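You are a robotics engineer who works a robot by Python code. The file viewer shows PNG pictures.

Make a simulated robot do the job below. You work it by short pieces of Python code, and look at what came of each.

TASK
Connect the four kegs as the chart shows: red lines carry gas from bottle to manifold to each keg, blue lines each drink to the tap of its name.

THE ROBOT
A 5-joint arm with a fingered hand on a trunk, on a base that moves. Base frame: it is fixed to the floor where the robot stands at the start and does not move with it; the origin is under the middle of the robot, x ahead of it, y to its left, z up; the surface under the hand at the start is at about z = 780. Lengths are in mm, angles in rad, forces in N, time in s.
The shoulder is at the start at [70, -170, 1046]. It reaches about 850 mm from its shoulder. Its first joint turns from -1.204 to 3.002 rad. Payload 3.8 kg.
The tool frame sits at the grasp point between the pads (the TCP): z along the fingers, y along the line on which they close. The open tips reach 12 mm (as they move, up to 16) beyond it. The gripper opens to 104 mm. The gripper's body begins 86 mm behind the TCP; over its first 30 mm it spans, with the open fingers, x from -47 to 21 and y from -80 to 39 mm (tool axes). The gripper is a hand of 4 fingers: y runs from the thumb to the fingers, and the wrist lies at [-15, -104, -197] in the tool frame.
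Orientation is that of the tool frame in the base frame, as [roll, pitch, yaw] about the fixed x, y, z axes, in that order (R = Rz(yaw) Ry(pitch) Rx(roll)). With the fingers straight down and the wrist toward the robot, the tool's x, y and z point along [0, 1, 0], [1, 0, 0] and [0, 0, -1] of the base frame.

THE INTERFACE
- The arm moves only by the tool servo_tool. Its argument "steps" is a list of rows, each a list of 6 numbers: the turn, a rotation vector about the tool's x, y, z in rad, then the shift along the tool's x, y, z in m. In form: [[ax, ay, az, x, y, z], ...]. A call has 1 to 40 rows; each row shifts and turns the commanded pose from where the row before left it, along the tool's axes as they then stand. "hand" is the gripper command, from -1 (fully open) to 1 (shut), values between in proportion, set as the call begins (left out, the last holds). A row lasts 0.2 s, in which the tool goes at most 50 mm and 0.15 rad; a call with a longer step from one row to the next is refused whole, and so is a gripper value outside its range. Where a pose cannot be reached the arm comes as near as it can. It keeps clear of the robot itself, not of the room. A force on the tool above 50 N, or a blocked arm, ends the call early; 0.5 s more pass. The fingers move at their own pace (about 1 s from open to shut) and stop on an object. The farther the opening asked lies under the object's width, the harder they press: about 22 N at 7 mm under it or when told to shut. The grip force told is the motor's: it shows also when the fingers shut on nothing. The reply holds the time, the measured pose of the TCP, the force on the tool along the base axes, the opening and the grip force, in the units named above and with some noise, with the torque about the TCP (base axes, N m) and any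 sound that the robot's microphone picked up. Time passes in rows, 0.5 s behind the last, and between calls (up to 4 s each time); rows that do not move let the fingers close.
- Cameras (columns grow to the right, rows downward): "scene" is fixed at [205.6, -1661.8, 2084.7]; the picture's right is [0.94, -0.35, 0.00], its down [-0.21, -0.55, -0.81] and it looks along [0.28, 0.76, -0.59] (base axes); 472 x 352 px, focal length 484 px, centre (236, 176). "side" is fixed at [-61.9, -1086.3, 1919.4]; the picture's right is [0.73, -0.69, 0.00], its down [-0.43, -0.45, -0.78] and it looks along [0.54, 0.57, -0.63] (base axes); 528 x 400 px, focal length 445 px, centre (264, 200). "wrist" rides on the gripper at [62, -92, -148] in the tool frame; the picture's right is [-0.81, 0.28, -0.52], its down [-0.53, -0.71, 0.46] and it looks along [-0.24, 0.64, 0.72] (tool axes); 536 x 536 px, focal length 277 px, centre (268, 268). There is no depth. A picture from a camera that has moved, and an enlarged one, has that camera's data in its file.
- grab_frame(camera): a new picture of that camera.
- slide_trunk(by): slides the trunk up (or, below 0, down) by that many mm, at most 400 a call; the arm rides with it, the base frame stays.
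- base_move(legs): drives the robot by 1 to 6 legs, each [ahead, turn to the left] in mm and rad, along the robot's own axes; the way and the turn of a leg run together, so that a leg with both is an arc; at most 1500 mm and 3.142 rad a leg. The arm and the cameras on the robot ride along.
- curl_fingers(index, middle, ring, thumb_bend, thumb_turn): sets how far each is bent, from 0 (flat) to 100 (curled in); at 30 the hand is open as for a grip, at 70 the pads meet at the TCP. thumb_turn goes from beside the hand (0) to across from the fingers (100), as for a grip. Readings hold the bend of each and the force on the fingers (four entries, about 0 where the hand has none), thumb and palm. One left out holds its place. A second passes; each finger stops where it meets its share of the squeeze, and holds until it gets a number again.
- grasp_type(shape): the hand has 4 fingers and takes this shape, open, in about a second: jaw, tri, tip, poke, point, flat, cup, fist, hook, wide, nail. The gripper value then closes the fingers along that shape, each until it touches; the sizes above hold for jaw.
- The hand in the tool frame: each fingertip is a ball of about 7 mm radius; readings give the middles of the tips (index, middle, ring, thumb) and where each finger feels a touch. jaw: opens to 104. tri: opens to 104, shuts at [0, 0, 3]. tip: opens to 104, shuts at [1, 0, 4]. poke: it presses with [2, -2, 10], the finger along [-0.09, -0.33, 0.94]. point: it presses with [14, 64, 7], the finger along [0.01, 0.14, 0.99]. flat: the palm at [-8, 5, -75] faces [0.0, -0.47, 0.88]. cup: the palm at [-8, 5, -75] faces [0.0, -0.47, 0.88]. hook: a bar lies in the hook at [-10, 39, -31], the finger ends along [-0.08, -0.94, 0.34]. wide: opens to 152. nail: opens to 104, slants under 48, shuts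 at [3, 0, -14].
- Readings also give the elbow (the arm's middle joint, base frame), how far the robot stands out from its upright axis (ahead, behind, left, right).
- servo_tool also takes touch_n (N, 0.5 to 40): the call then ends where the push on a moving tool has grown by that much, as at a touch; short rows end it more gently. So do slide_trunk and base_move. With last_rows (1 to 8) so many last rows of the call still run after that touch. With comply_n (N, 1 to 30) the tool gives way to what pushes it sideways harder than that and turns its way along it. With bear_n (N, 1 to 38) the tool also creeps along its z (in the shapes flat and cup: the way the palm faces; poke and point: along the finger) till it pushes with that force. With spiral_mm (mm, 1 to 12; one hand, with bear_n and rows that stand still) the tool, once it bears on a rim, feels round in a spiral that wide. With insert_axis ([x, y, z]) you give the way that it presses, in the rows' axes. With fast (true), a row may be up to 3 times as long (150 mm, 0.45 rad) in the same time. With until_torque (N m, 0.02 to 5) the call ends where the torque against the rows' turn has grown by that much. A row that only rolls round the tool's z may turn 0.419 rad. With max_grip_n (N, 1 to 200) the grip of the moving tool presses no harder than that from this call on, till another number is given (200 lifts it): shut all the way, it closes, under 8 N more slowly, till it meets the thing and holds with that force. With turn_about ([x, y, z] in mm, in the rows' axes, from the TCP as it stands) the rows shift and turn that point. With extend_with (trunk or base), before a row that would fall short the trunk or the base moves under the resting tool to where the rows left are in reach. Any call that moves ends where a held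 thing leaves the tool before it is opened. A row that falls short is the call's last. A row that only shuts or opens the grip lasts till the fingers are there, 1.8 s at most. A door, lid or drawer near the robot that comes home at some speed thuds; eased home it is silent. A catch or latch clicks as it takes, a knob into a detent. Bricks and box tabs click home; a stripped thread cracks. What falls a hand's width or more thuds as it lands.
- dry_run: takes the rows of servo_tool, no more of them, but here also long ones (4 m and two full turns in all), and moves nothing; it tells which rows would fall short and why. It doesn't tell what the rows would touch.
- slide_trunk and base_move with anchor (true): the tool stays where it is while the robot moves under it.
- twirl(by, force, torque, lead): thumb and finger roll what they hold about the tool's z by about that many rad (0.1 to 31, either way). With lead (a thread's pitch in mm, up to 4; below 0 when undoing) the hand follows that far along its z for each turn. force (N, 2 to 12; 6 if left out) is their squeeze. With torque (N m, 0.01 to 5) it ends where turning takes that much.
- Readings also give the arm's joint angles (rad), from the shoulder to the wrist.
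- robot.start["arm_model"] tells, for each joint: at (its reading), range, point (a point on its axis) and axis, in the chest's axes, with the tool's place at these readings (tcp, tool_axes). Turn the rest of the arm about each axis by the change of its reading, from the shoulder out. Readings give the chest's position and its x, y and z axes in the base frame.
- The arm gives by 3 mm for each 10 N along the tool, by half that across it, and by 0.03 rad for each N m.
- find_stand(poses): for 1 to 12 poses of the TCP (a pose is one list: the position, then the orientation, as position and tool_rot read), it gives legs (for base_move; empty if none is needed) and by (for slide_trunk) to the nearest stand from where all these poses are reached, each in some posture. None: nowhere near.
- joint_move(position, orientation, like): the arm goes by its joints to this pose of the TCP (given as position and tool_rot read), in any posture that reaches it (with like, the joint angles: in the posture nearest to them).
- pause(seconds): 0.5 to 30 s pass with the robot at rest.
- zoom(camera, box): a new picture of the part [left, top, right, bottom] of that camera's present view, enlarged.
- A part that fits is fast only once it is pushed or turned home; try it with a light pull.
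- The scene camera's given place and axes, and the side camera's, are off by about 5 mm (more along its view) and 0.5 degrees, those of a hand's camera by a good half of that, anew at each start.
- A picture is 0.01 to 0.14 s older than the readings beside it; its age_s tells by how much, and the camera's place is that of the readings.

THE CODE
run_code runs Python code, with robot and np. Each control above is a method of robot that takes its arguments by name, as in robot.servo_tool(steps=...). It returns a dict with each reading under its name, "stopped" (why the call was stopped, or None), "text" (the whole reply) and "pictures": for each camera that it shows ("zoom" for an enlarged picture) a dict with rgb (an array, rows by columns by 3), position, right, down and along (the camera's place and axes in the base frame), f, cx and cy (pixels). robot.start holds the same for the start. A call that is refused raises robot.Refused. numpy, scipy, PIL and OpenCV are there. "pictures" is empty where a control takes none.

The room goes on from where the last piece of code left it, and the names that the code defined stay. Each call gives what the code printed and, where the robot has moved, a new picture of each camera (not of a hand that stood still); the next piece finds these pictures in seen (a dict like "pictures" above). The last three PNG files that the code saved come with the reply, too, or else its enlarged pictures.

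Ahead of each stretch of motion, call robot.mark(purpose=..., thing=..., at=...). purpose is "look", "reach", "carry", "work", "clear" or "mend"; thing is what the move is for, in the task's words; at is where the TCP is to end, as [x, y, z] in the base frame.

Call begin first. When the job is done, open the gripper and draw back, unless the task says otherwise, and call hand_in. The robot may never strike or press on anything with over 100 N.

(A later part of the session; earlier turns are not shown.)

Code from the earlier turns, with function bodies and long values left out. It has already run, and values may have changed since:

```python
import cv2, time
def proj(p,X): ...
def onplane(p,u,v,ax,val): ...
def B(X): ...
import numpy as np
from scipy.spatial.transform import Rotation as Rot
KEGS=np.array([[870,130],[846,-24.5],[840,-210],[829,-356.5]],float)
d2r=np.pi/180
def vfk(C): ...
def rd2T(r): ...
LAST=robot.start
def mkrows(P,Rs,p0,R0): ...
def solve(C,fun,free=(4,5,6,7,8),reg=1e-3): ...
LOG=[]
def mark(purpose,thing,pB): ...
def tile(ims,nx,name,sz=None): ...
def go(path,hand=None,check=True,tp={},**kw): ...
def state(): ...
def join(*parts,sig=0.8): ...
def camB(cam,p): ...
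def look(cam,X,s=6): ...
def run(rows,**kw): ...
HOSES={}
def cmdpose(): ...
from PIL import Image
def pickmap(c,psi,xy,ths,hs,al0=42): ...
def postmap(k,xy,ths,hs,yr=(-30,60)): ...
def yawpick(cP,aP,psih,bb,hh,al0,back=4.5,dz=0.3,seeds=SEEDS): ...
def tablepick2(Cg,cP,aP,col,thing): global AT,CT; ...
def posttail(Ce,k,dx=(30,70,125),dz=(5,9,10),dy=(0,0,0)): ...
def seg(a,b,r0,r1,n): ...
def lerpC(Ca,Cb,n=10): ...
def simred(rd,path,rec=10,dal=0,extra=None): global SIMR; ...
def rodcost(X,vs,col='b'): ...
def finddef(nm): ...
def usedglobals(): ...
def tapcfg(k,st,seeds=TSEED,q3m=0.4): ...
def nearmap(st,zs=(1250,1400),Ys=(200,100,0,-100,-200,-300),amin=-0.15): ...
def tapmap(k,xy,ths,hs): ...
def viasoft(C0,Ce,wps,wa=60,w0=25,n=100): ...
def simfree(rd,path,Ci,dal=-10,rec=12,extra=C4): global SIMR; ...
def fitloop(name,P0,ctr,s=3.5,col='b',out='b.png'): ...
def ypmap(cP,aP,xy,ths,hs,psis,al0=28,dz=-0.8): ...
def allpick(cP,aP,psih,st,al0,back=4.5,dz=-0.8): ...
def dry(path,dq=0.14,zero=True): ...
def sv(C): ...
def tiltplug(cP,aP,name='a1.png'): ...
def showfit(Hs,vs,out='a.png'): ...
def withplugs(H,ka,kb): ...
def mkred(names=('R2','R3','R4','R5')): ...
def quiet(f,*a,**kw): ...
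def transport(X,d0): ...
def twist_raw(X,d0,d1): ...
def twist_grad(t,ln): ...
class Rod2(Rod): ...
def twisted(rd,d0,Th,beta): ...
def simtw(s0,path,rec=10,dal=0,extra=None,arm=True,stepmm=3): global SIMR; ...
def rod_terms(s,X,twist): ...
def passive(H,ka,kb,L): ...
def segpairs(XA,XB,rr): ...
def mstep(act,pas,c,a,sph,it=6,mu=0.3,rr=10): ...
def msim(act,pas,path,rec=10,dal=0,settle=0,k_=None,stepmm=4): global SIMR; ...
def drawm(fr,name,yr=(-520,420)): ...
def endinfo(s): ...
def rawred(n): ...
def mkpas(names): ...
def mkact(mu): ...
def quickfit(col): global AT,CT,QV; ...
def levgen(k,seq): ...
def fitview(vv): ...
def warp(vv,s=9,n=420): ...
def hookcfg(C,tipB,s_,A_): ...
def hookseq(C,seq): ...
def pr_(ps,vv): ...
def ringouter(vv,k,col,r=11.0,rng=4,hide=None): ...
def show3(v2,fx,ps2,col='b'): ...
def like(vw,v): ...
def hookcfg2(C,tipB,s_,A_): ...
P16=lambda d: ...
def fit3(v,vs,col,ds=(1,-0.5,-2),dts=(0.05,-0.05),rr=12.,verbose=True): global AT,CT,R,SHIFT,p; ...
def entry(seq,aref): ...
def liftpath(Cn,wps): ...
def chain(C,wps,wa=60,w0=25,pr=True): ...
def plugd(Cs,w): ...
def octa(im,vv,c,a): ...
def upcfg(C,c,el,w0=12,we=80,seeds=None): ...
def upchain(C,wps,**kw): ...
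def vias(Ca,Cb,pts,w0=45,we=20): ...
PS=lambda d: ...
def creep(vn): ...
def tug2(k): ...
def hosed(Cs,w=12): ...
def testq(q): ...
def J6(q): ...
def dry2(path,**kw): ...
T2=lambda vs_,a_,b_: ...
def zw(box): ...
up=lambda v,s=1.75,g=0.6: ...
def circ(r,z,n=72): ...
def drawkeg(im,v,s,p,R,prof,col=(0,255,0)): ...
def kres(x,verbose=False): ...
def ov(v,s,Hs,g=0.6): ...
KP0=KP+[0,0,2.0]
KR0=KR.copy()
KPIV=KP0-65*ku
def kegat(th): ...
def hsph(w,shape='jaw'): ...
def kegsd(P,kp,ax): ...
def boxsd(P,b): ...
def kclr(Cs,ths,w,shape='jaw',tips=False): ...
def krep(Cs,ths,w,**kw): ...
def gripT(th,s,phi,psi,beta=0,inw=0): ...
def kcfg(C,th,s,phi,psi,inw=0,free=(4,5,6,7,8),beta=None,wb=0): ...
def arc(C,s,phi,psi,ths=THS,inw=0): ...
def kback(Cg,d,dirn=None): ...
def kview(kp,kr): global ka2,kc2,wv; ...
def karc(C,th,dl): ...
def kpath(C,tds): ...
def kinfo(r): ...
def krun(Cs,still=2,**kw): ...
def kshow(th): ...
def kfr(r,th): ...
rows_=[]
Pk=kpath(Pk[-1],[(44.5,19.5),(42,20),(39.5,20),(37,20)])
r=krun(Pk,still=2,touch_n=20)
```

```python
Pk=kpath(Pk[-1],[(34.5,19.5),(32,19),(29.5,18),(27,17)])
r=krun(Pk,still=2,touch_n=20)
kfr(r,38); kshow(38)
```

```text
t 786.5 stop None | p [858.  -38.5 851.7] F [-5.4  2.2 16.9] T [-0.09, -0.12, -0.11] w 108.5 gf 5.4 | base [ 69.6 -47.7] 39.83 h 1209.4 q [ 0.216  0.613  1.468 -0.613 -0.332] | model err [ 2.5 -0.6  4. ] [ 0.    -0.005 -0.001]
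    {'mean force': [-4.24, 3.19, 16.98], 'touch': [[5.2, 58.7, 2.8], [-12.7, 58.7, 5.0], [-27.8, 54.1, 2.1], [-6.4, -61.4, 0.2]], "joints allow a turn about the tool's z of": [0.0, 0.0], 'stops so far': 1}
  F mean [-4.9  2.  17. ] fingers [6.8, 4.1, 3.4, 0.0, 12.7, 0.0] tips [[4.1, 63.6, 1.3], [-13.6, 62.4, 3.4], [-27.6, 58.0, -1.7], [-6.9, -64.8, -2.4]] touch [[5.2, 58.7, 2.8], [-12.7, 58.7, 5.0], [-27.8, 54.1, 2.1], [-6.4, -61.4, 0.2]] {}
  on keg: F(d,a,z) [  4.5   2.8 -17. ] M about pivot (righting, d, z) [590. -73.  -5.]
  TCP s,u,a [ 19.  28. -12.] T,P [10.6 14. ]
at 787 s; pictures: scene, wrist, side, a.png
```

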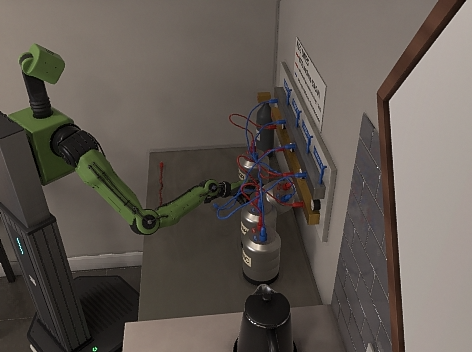

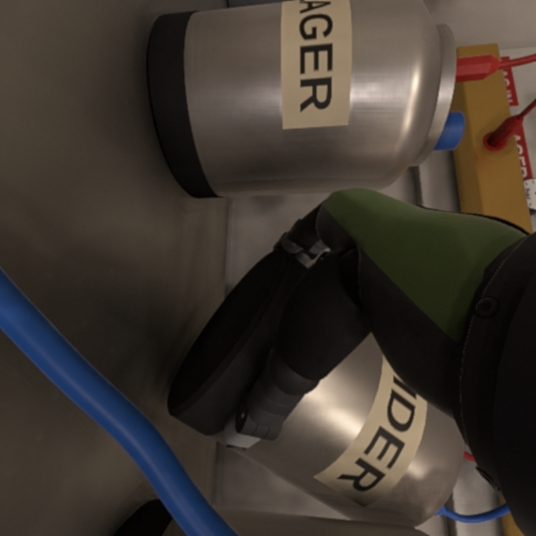

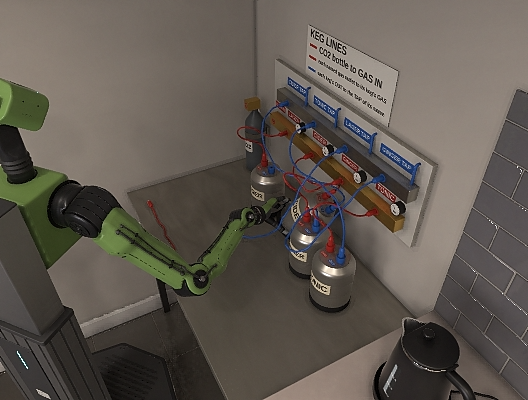

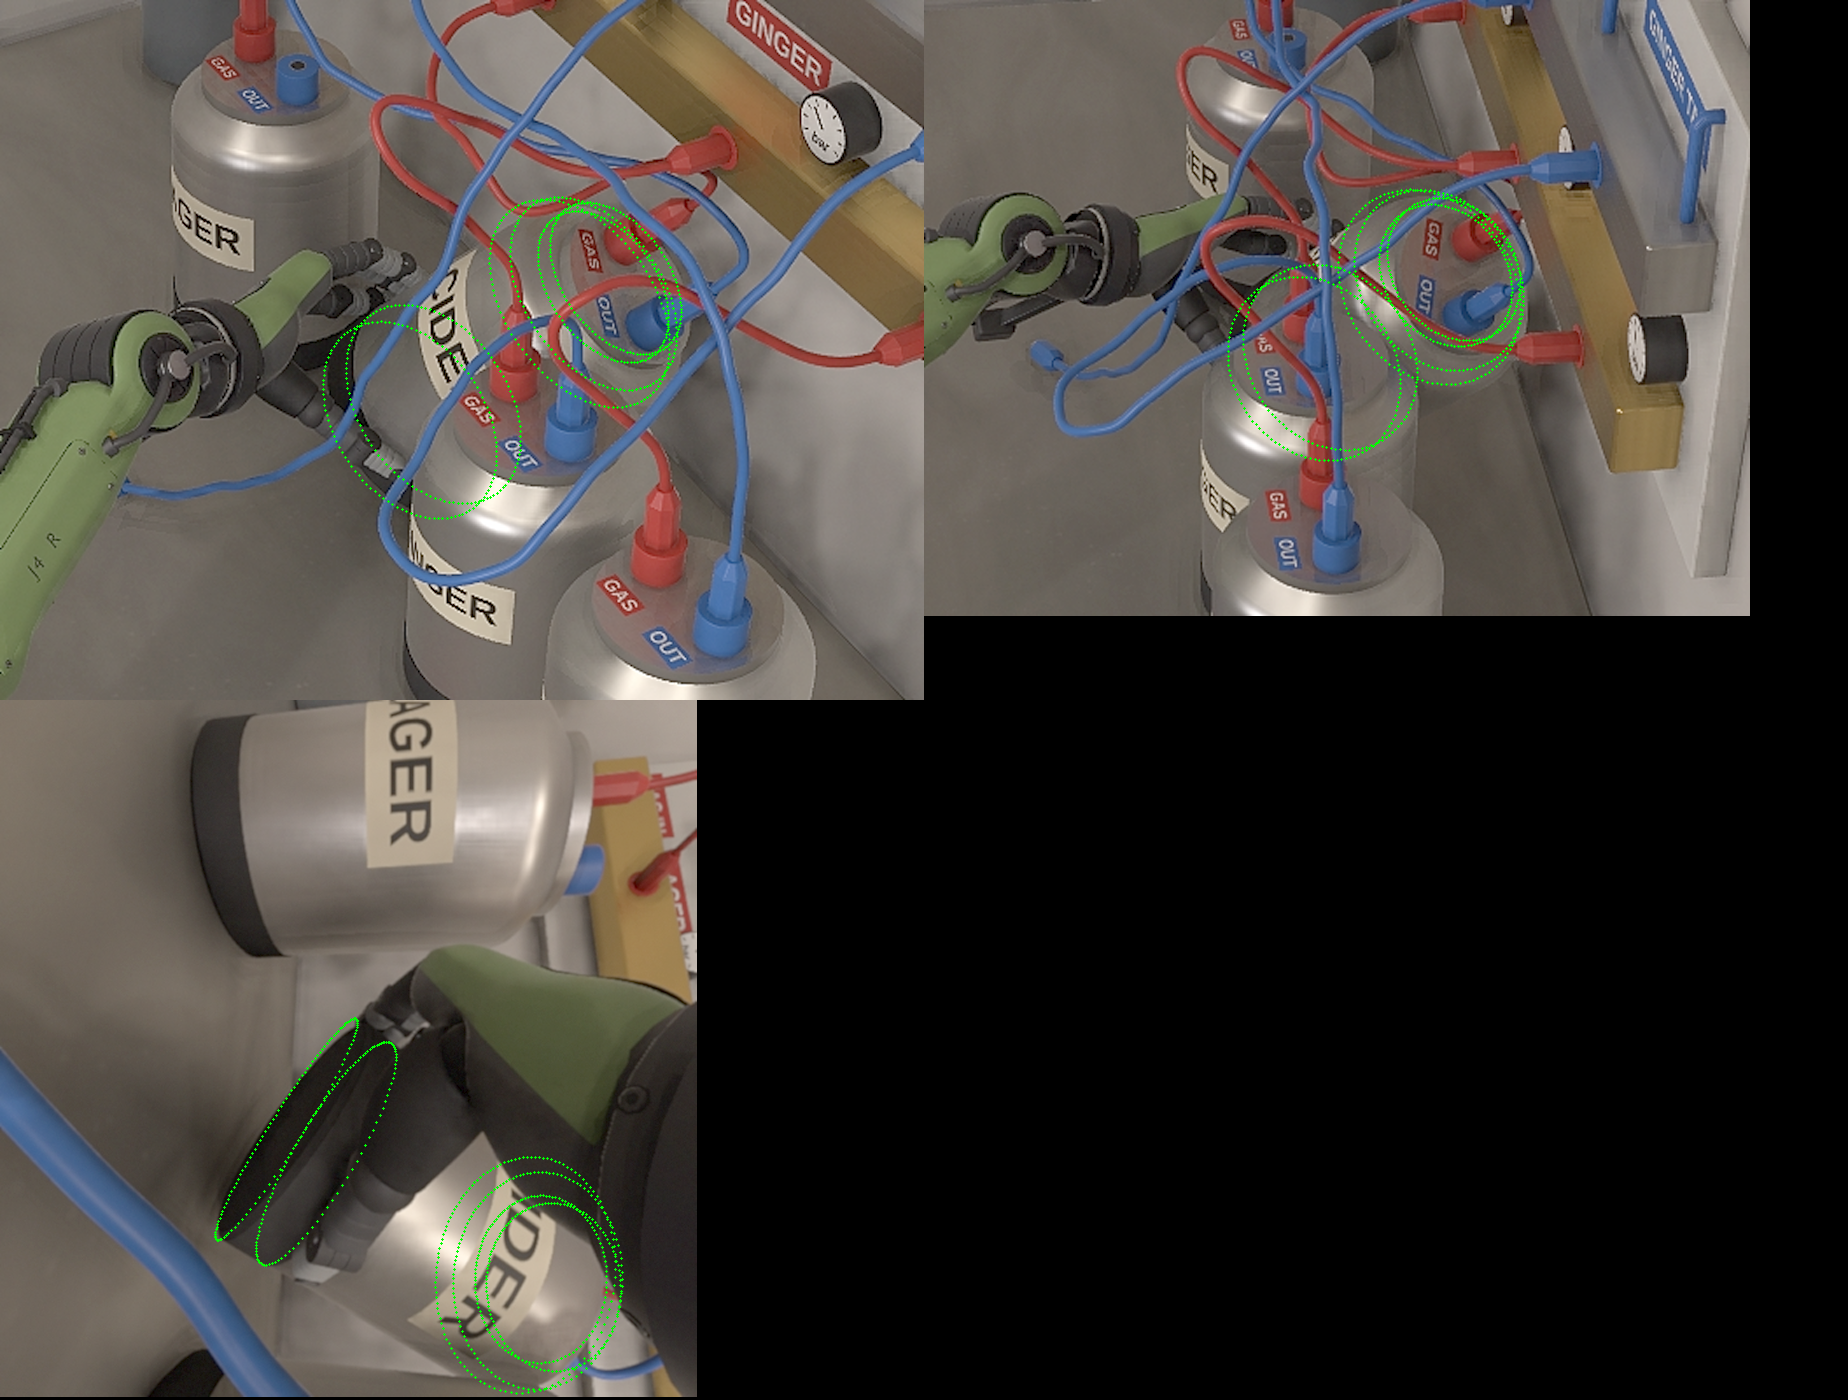

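```python
Pk=kpath(Pk[-1],[(24.5,16),(22,14.5),(19.5,13),(17,12)])
r=krun(Pk,still=2,touch_n=20)
kfr(r,27); kshow(27)
print(krep(np.r_[state()[:4],LAST['joint angles'][0],LAST['joint angles'][1],LAST['joint angles'][3],LAST['joint angles'][5],LAST['joint angles'][6]],27*d2r,112))
```

```text
t 788.4 stop None | p [847.8 -23.  834.4] F [-9.1 12.6  5.7] T [-0.12, -0.02, 0.1] w 110.6 gf 4.9 | base [ 71.8 -45.8] 39.85 h 1210.2 q [ 0.222  0.565  1.473 -0.66  -0.428] | model err [ 2.1 -0.1  0.7] [-0.002 -0.    -0.001]
    {'mean force': [-5.41, 13.19, 6.32], 'touch': [[7.6, 51.2, -10.0], [-11.0, 60.6, 4.4], [-27.0, 57.3, 0.0], [-2.0, -60.6, 1.4]], "joints allow a turn about the tool's z of": [0.0, 0.0], 'stops so far': 1}
  F mean [-8.6 11.4  6.3] fingers [10.2, 4.6, 1.1, 0.1, 9.0, 0.0] tips [[7.6, 62.9, 1.5], [-11.5, 63.8, 2.4], [-27.2, 62.7, -2.6], [-1.7, -65.5, -2.7]] touch [[7.6, 51.2, -10.0], [-11.0, 60.6, 4.4], [-27.0, 57.3, 0.0], [-2.0, -60.6, 1.4]] {}
  on keg: F(d,a,z) [14.3  0.2 -6.3] M about pivot (righting, d, z) [-397.   88.   47.]
  TCP s,u,a [ 12.6  31.3 -11.1] T,P [-0.8 15.6]
room 36@0/s28 lager 16@0/s4 ginger 62@0/s28 cider -1@0/s26 B2 30@0/s42 R3 162@0/s42 B1 207@0/s58 self 182@0/s0
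at 789 s; pictures: scene, wrist, side, a.png
```

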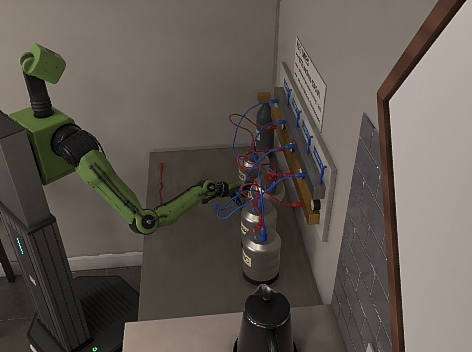

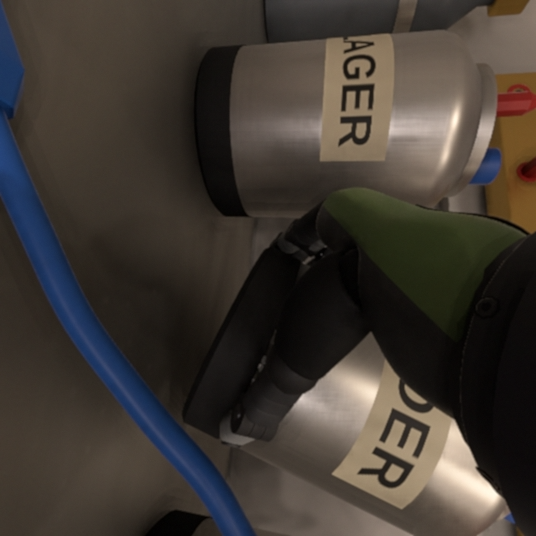

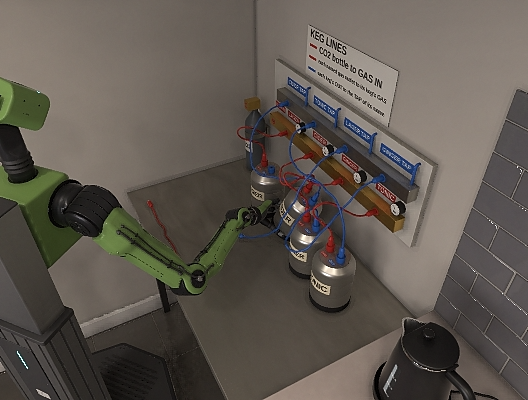

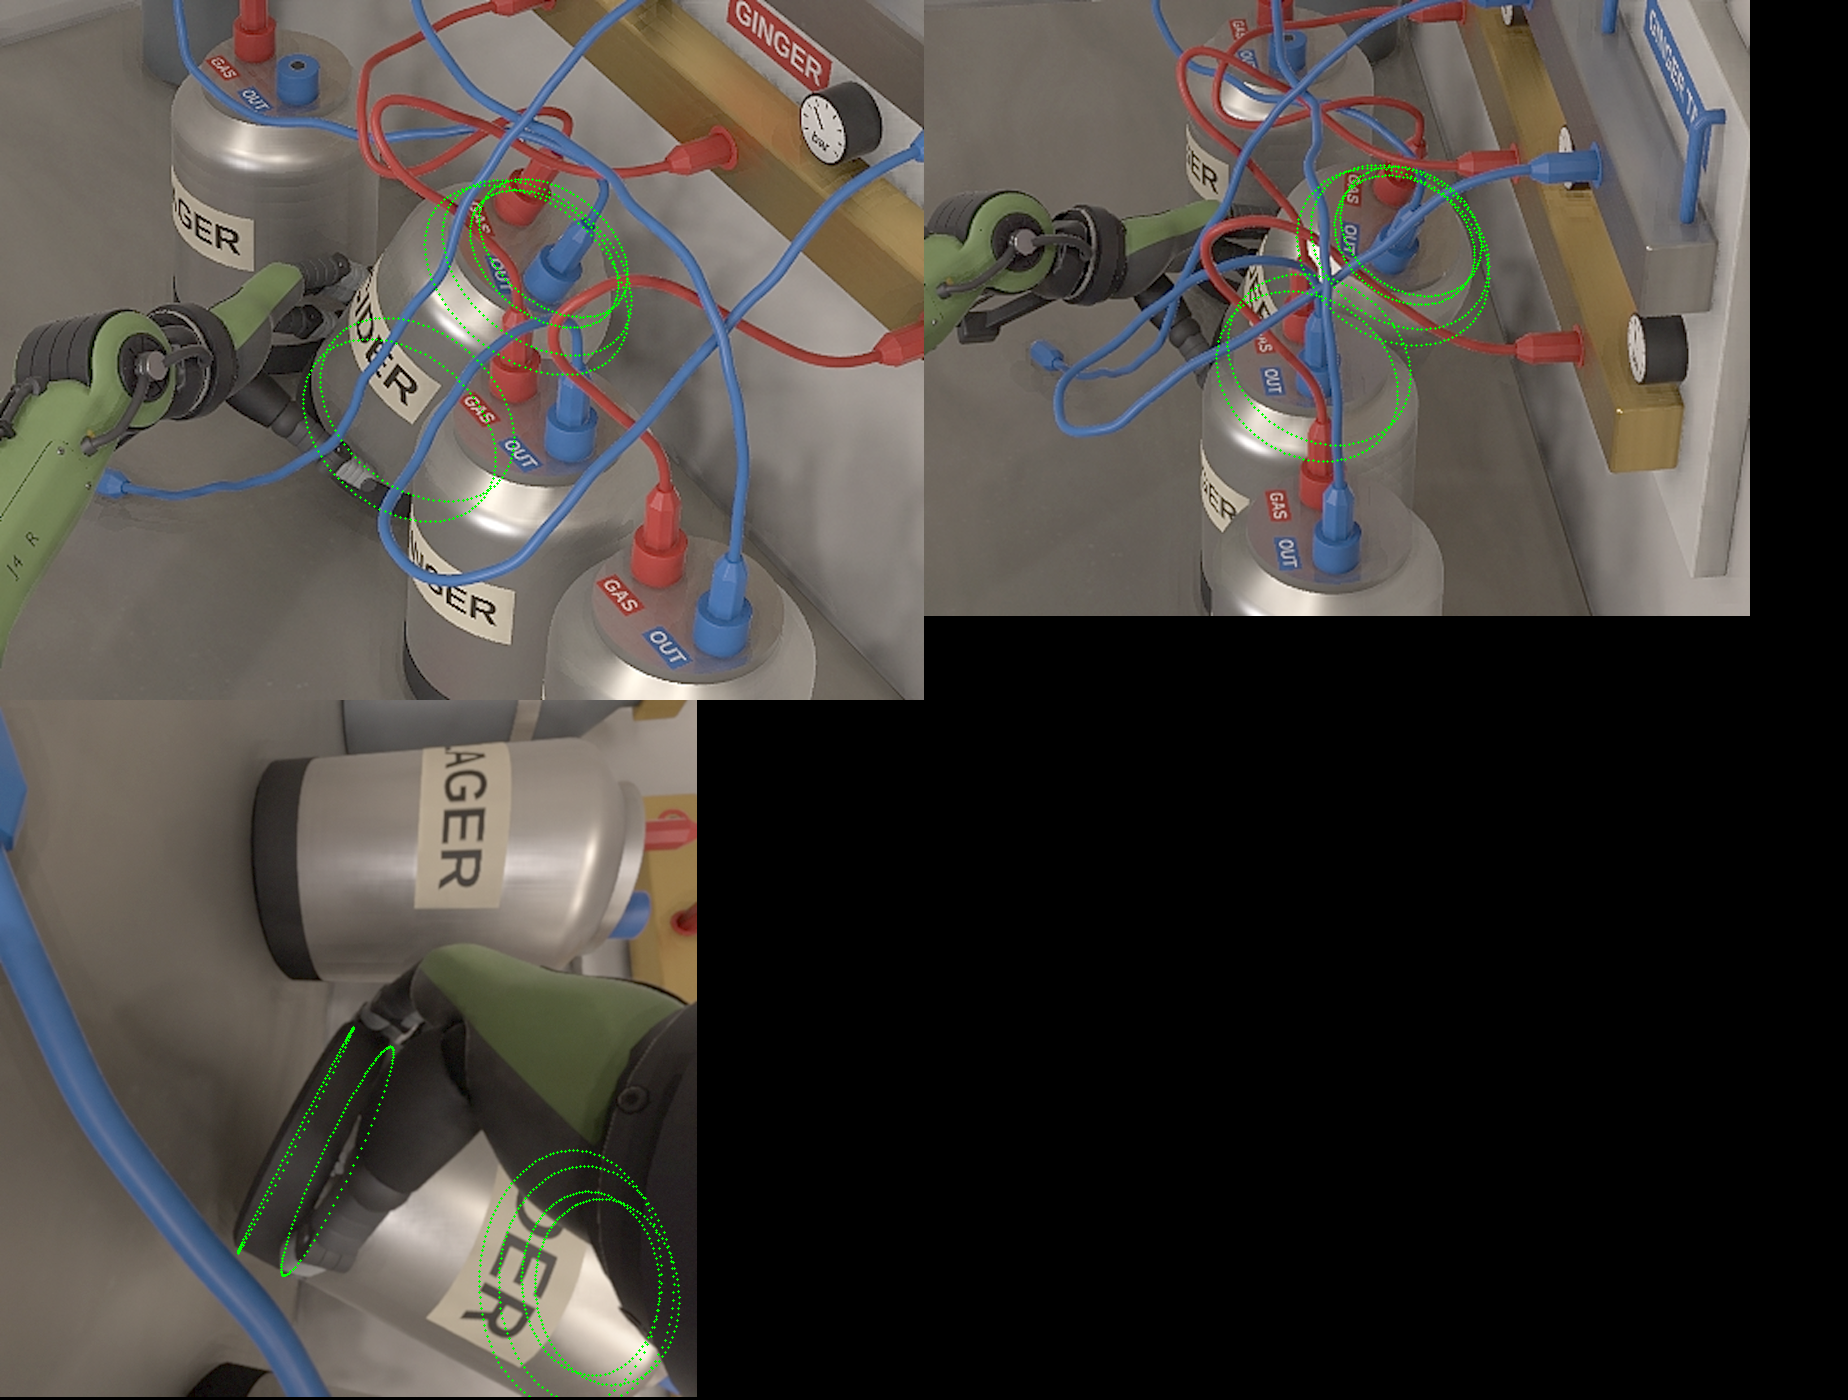

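```python
Pk=kpath(Pk[-1],[(15,10),(13,8.5),(11,7.5),(9,6.5),(7,5.5),(5,5),(3,4.5),(1,4)])
print(krep(Pk,np.array([20,17,14,11,8,5,2,0])*d2r,112)); print(vfk(Pk[-1])[0].round())
r=krun(Pk,still=2,touch_n=20)
kfr(r,0); kshow(0)
```

```text
room 15@7/s6 lager 8@7/s5 ginger 60@0/s28 cider -7@7/s18 B2 26@0/s42 R3 163@0/s42 B1 208@0/s58 self 174@7/s0
[[841. -16. 809.]]
t 791.5 stop None | p [839.5 -13.6 813. ] F [-2.4  4.   5.4] T [0.06, -0.07, -0.06] w 108.8 gf 20.4 | base [ 71.8 -47.1] 39.81 h 1210.3 q [ 0.262  0.503  1.435 -0.74  -0.55 ] | model err [ 2.2 -0.8  0. ] [-0.001 -0.002  0.   ]
    {'mean force': [-0.12, 3.38, 5.68], 'touch': [[4.8, 53.8, 1.3], [-10.8, 60.6, 4.3], [-26.2, 61.2, -1.9], [-1.8, -57.7, 2.1]], "joints allow a turn about the tool's z of": [0.0, 0.0], 'stops so far': 1}
  F mean [-1.   3.2  5.7] fingers [8.9, 6.9, 3.5, 0.0, 18.4, 0.0] tips [[5.9, 59.3, 2.9], [-9.3, 64.3, 1.4], [-26.2, 66.1, -3.2], [-1.0, -62.1, -0.1]] touch [[4.8, 53.8, 1.3], [-10.8, 60.6, 4.3], [-26.2, 61.2, -1.9], [-1.8, -57.7, 2.1]] {}
  on keg: F(d,a,z) [ 3.2 -1.1 -5.7] M about pivot (righting, d, z) [449.  21. 204.]
  TCP s,u,a [ 33.6  27.5 -12.3] T,P [5.7 3.2]
at 791 s; pictures: scene, wrist, side, a.png
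```

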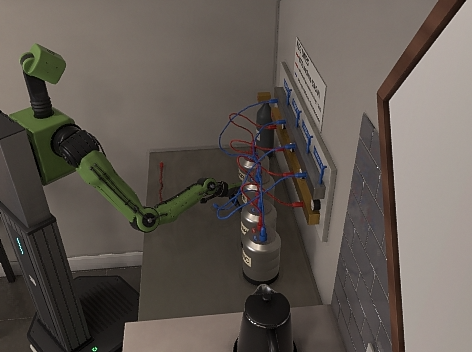

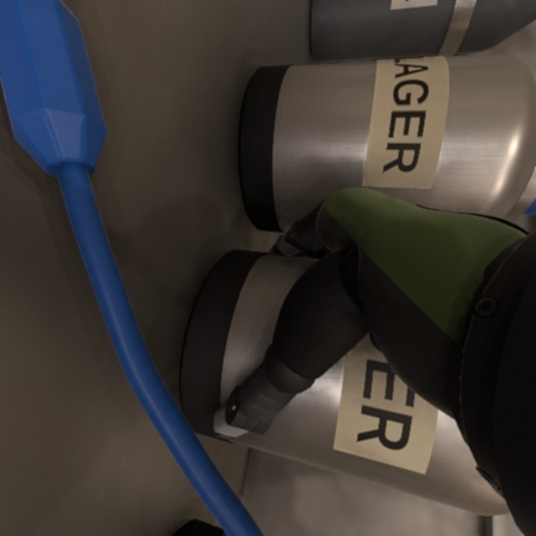

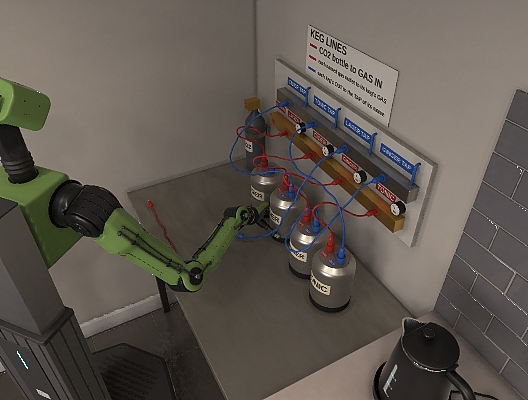

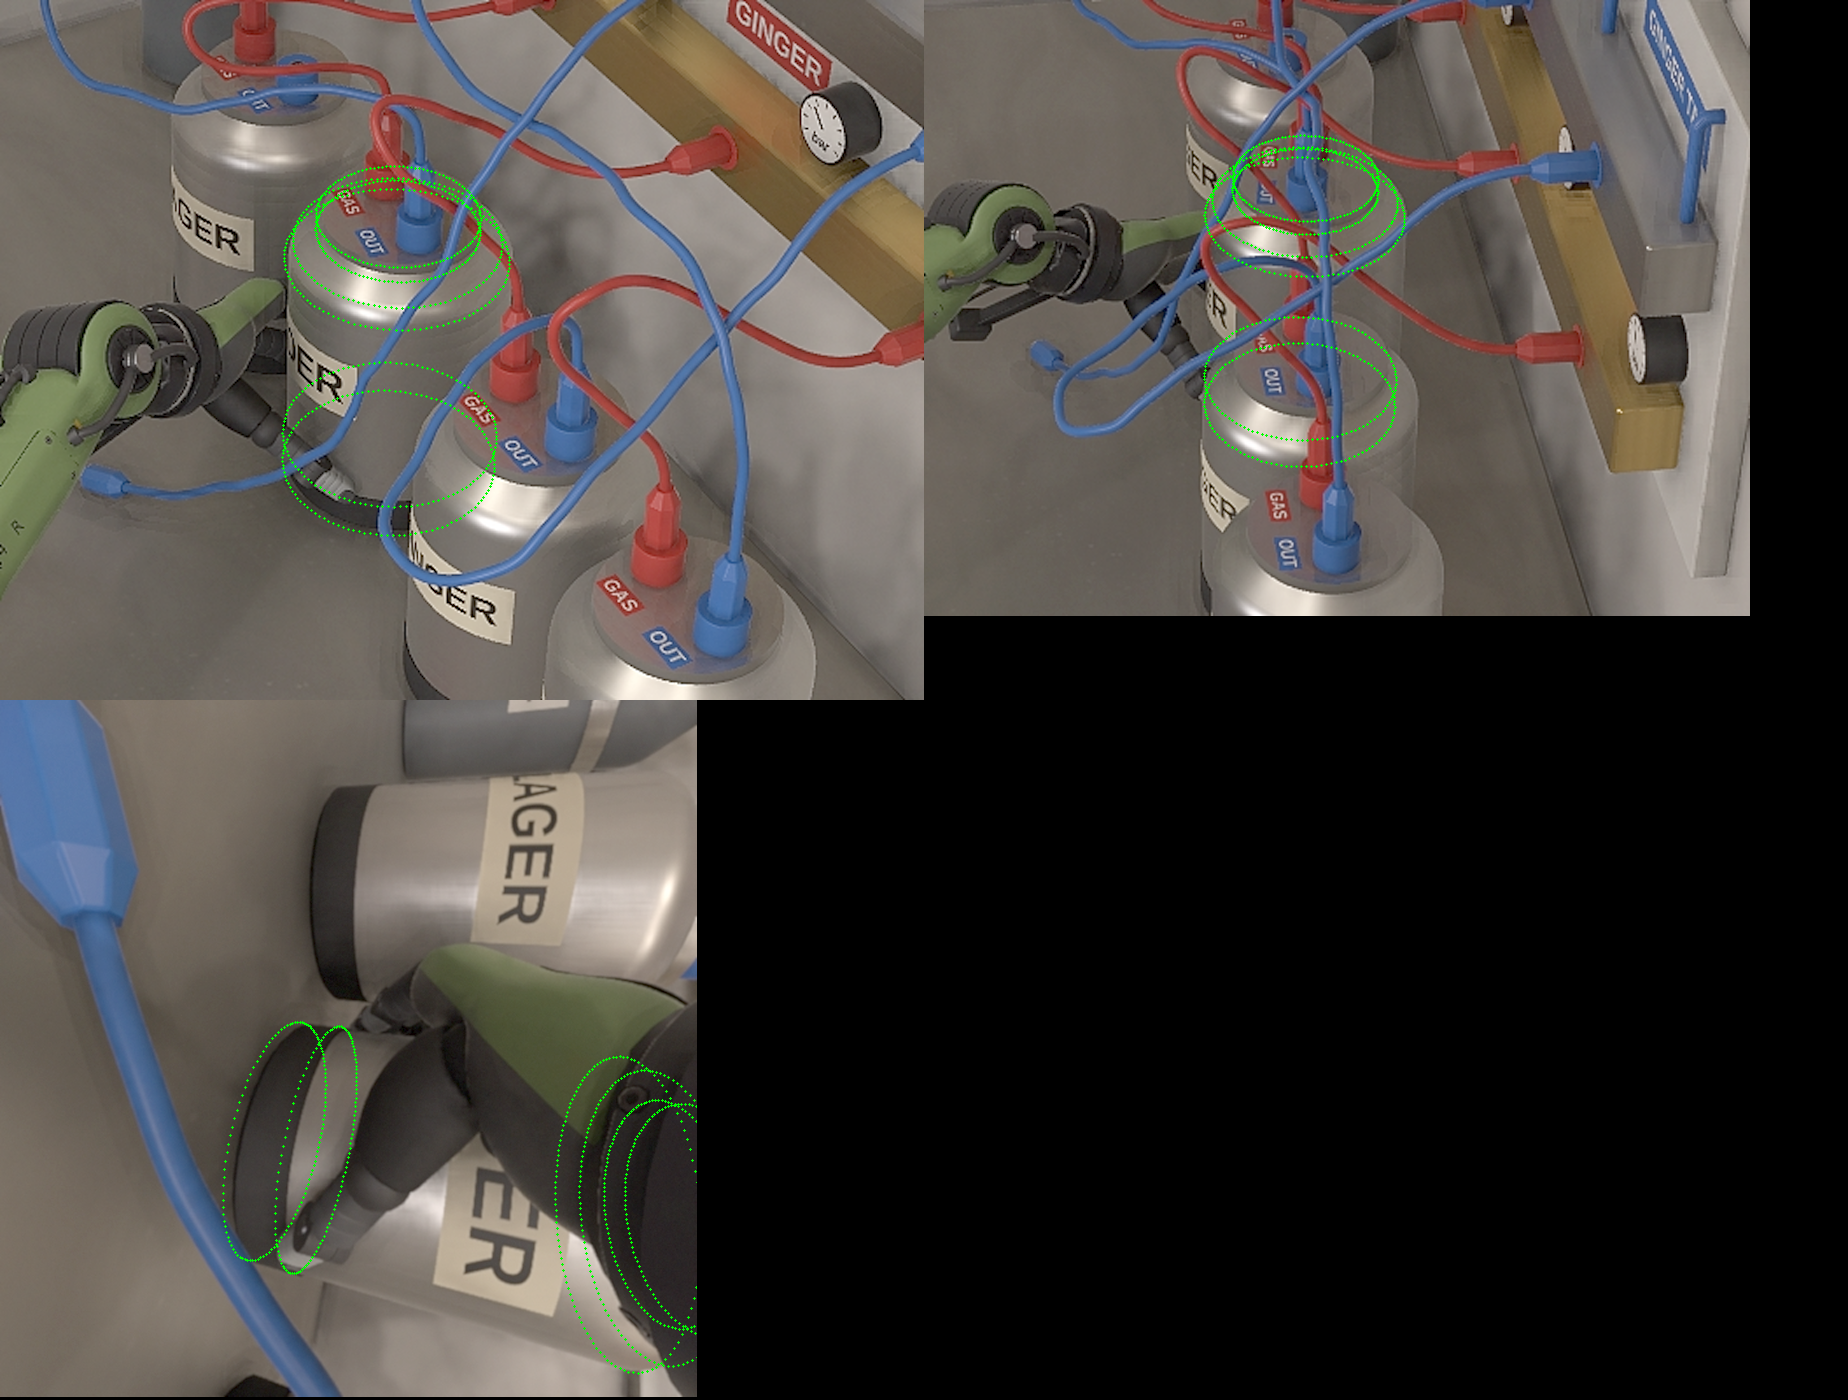

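```python
Cn=state(); Cc=solve(Cn,lambda p,R:np.r_[p-cmdpose()[0],100*(R-cmdpose()[1]).ravel()])[0]; pc,Rc=[x[0] for x in vfk(Cc)[:2]]
def kto(C,dp,wy=60):
    return solve(C,lambda p,R:np.r_[p-(pc+dp),wy*(R[:,1]-Rc[:,1]),20*(R[:,2]-Rc[:,2])])[0]
ex=[Cc]
for dp in ([-6,1,3],[-16,2,10],[-32,2,24],[-52,1,48],[-70,0,80]): ex.append(kto(ex[-1],np.array(dp,float)))
ex=np.array(ex)
for C in ex: print(vfk(C)[0][0].round(),C[4:].round(2),krep(C,0,122,tips=True))
```

```text
[841. -16. 809.] [ 0.26  0.5   1.43 -0.74 -0.55] room 17@0/s6 lager 3@0/s5 ginger 71@0/s28 cider -4@0/s20 B2 30@0/s42 R3 181@0/s58 B1 217@0/s58 self 174@0/s0
[835. -15. 812.] [ 0.25  0.5   1.46 -0.77 -0.55] room 20@0/s6 lager 4@0/s5 ginger 73@0/s28 cider -5@0/s20 B2 34@0/s42 R3 184@0/s42 B1 218@0/s58 self 174@0/s0
[825. -14. 819.] [ 0.22  0.51  1.52 -0.81 -0.53] room 27@0/s6 lager 6@0/s5 ginger 77@0/s28 cider -6@0/s20 B2 31@0/s24 R3 187@0/s42 B1 219@0/s58 self 174@0/s0
[809. -14. 833.] [ 0.19  0.52  1.63 -0.88 -0.51] room 41@0/s6 lager 13@0/s5 ginger 84@0/s28 cider -6@0/s20 B2 21@0/s25 R3 192@0/s42 B1 220@0/s58 self 176@0/s0
[789. -15. 857.] [ 0.15  0.55  1.77 -0.99 -0.48] room 65@0/s6 lager 24@0/s19 ginger 92@0/s28 cider -1@0/s20 B2 8@0/s27 R3 191@0/s58 B1 220@0/s42 self 179@0/s0
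[771. -16. 889.] [ 0.13  0.58  1.9  -1.1  -0.46] room 97@0/s6 lager 35@0/s19 ginger 102@0/s28 cider 7@0/s20 B2 14@0/s28 R3 180@0/s28 B1 212@0/s42 self 183@0/s0
at 791 s; pictures: scene, wrist, side
```

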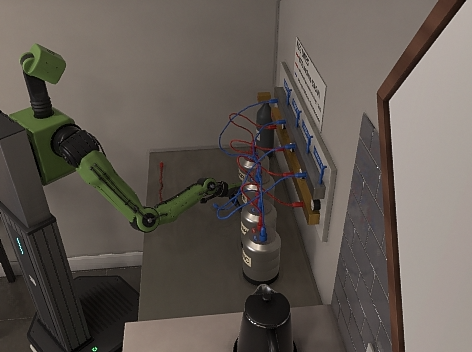

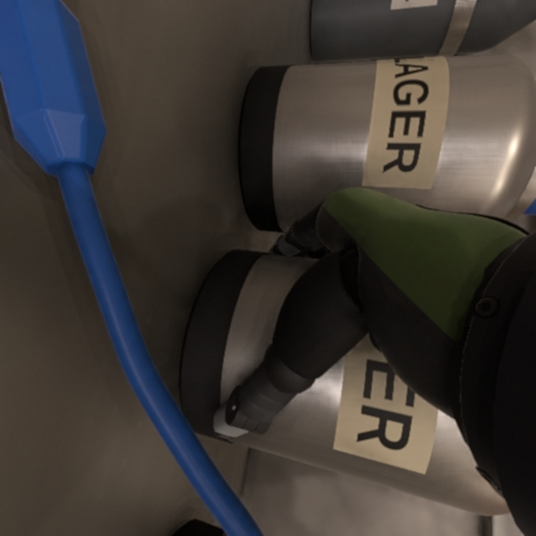

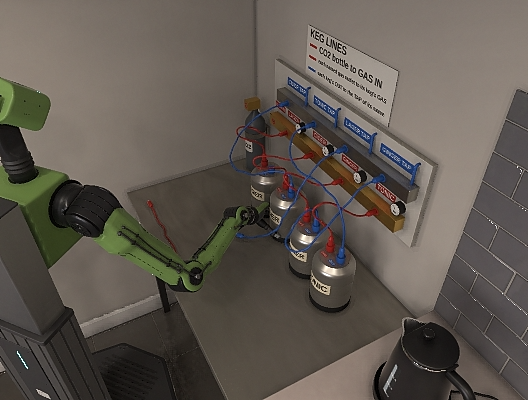

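```python
ua=look('side',[866,-29,1000],6); ub=look('scene',[866,-29,1000],6)
kp,Rr=kegat(0); Rk0=Rr@KR0
def ovk(v,s=2.0):
    im=drawkeg(up(v,s),v,s,np.r_[kp[:2],780.5],Rk0,[(47,190.5)])
    for L in ((0,26,246),(0,-26,246),(-26.2,-20,190.8),(-26.4,18.4,190.8)):
        u,w=proj(v,Rk0@L+np.r_[kp[:2],780.5])*s; cv2.circle(im,(int(u),int(w)),3,(255,255,0),-1)
    return im
tile([ovk(ua,1.8),ovk(ub,1.9)],2,'a.png')
```

```text
at 791 s; pictures: a.png
```

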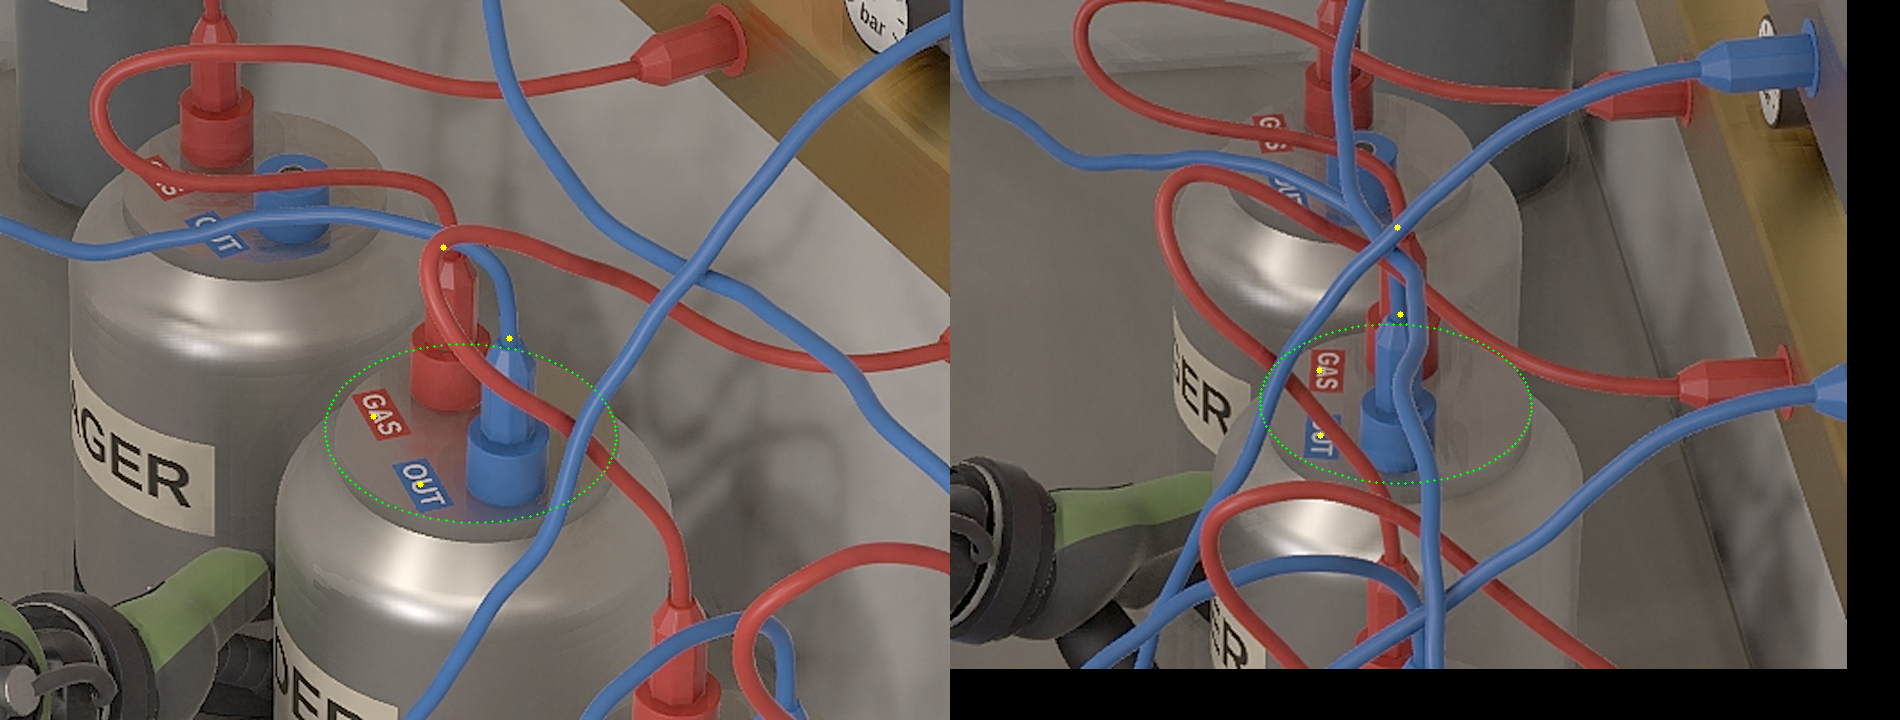

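```python
g_=onplane(ua,382/1.8,415/1.8,2,971.3); o_=onplane(ua,422/1.8,486/1.8,2,971.3); g2=onplane(ub,378/1.9,371/1.9,2,971.3); o2=onplane(ub,371/1.9,438/1.9,2,971.3); print(g_,g2,o_,o2)
g_=(g_+g2)/2; o_=(o_+o2)/2; yw=np.arctan2(*(g_-o_)[[1,0]])-np.pi/2-0.005; Rz_=Rot.from_rotvec([0,0,yw]).as_matrix(); kc_=(g_+o_)/2-Rz_@[-26.3,-0.8,190.8]
print('centre',kc_.round(1),'yaw',yw/d2r,'offset',np.linalg.norm(kc_[:2]-KEGS[1]))
KEG_C0=KEGS[1].copy(); KPIV_old=KPIV.copy(); shiftk=np.r_[kc_[:2]-kegat(0)[0][:2],0]; KPIV=KPIV+shiftk; KP0=KP0+shiftk
ex=[Cc]
for dp in ([-6,1.5,2],[-16,5,7],[-32,9,18],[-52,13,42],[-72,14,80]): ex.append(kto(ex[-1],np.array(dp,float)))
ex=np.array(ex)
for C in ex: print(vfk(C)[0][0].round(),C[4:].round(2),krep(C,0,124,tips=True))
```

```text
[844.72675401  -7.72692854 971.3       ] [844.92188923  -7.63913357 971.3       ] [837.31771346 -45.95085244 971.3       ] [837.13390661 -46.59616523 971.3       ]
centre [867.  -31.4 780.5] yaw -11.425590985890478 offset 19.405115428379155
[841. -16. 809.] [ 0.26  0.5   1.43 -0.74 -0.55] room 18@0/s6 lager 2@0/s5 ginger 70@0/s28 cider -1@0/s20 B2 30@0/s42 R3 181@0/s58 B1 217@0/s58 self 174@0/s0
[835. -14. 811.] [ 0.25  0.5   1.46 -0.77 -0.55] room 20@0/s6 lager 2@0/s5 ginger 73@0/s28 cider -1@0/s20 B2 34@0/s42 R3 184@0/s42 B1 218@0/s58 self 174@0/s0
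[825. -11. 816.] [ 0.23  0.5   1.51 -0.81 -0.54] room 25@0/s6 lager 2@0/s5 ginger 80@0/s28 cider 1@0/s20 B2 32@0/s24 R3 189@0/s42 B1 220@0/s58 self 173@0/s0
[809.  -7. 827.] [ 0.2   0.5   1.6  -0.88 -0.52] room 36@0/s6 lager 6@0/s12 ginger 90@0/s28 cider 5@0/s20 B2 23@0/s25 R3 197@0/s42 B1 222@0/s58 self 173@0/s0
[789.  -3. 851.] [ 0.18  0.51  1.74 -0.99 -0.5 ] room 60@0/s6 lager 13@0/s19 ginger 102@0/s28 cider 14@0/s20 B2 12@0/s27 R3 197@0/s58 B1 223@0/s58 self 174@0/s0
[769.  -2. 889.] [ 0.16  0.54  1.89 -1.13 -0.49] room 95@0/s57 lager 23@0/s20 ginger 114@0/s28 cider 24@0/s20 B2 23@0/s28 R3 190@0/s28 B1 215@0/s42 self 177@0/s0
at 791 s; pictures: none, as the robot has not moved
```

```python
mark('clear','the Cider keg',vfk(ex[-1])[0][0])
P,Rs=vfk(ex[:4])[:2]; rows=[[0.]*6]*1+mkrows(P,Rs,*cmdpose()); print(robot.dry_run(steps=rows)['text'][:80])
r=run(rows,hand=1-122/76.,touch_n=10); kinfo(r)
if not r['stopped']:
    r=go(join(ex[3:]))
vS=camB('side',robot.grab_frame(camera='side')['pictures']['side'])
ha=look('side',[850,20,1040],2.6); hb=look('scene',[850,20,1040],2.8)
Image.fromarray(ov(ha,3,[HOSES[k] for k in ('R3','B1','B2','R4','R5')])).save('a.png')
Image.fromarray(ov(hb,3.3,[HOSES[k] for k in ('R3','B1','B2','R4','R5')])).save('b.png')
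```

```text
every row is in reach
fingertips at the last pose, as now bent (base frame): [[8
t 799.8 stop None | p [809.4  -8.2 825.5] F [-0.8  0.4 -1. ] T [-0.02, 0.01, -0.02] w 118.4 gf 0.1 | base [ 74.3 -48. ] 39.81 h 1210.2 q [ 0.204  0.501  1.599 -0.873 -0.525] | model err [ 1.2 -1.7 -1. ] [-0.002  0.     0.001]
    {"joints allow a turn about the tool's z of": [0.0, 0.0], 'stops so far': 1}
  F mean [-0.8  0.4 -1. ] fingers [0.0, 0.0, 0.0, 0.0, 0.0, 0.1] tips [[6.3, 67.0, -1.3], [-10.5, 68.0, -1.0], [-26.9, 68.5, -5.1], [-0.4, -68.6, -3.1]] touch None {}
  on keg: F(d,a,z) [0.8 0.4 1. ] M about pivot (righting, d, z) [-170.  -36.   -4.]
t 801.0 stop None | p [767.6  -0.8 888.8] F [ 0.2 -0.4  0.9] T [0.04, 0.01, 0.03] w 118.4 gf 0.0 | base [ 74.2 -48. ] 39.81 h 1210.2 q [ 0.162  0.536  1.892 -1.122 -0.49 ] | model err [-0.   1.  -0.3] [-0.001  0.     0.001]
    {"joints allow a turn about the tool's z of": [0.0, 0.0], 'stops so far': 1}
   rows 4 miss [-1.1  0.8 -0.2] [ 0.04 -0.11  0.2 ] dq [ 0.54  -0.002 -0.    -0.001  0.006 -0.   ]
at 801 s; pictures: scene, wrist, side, a.png, b.png
```

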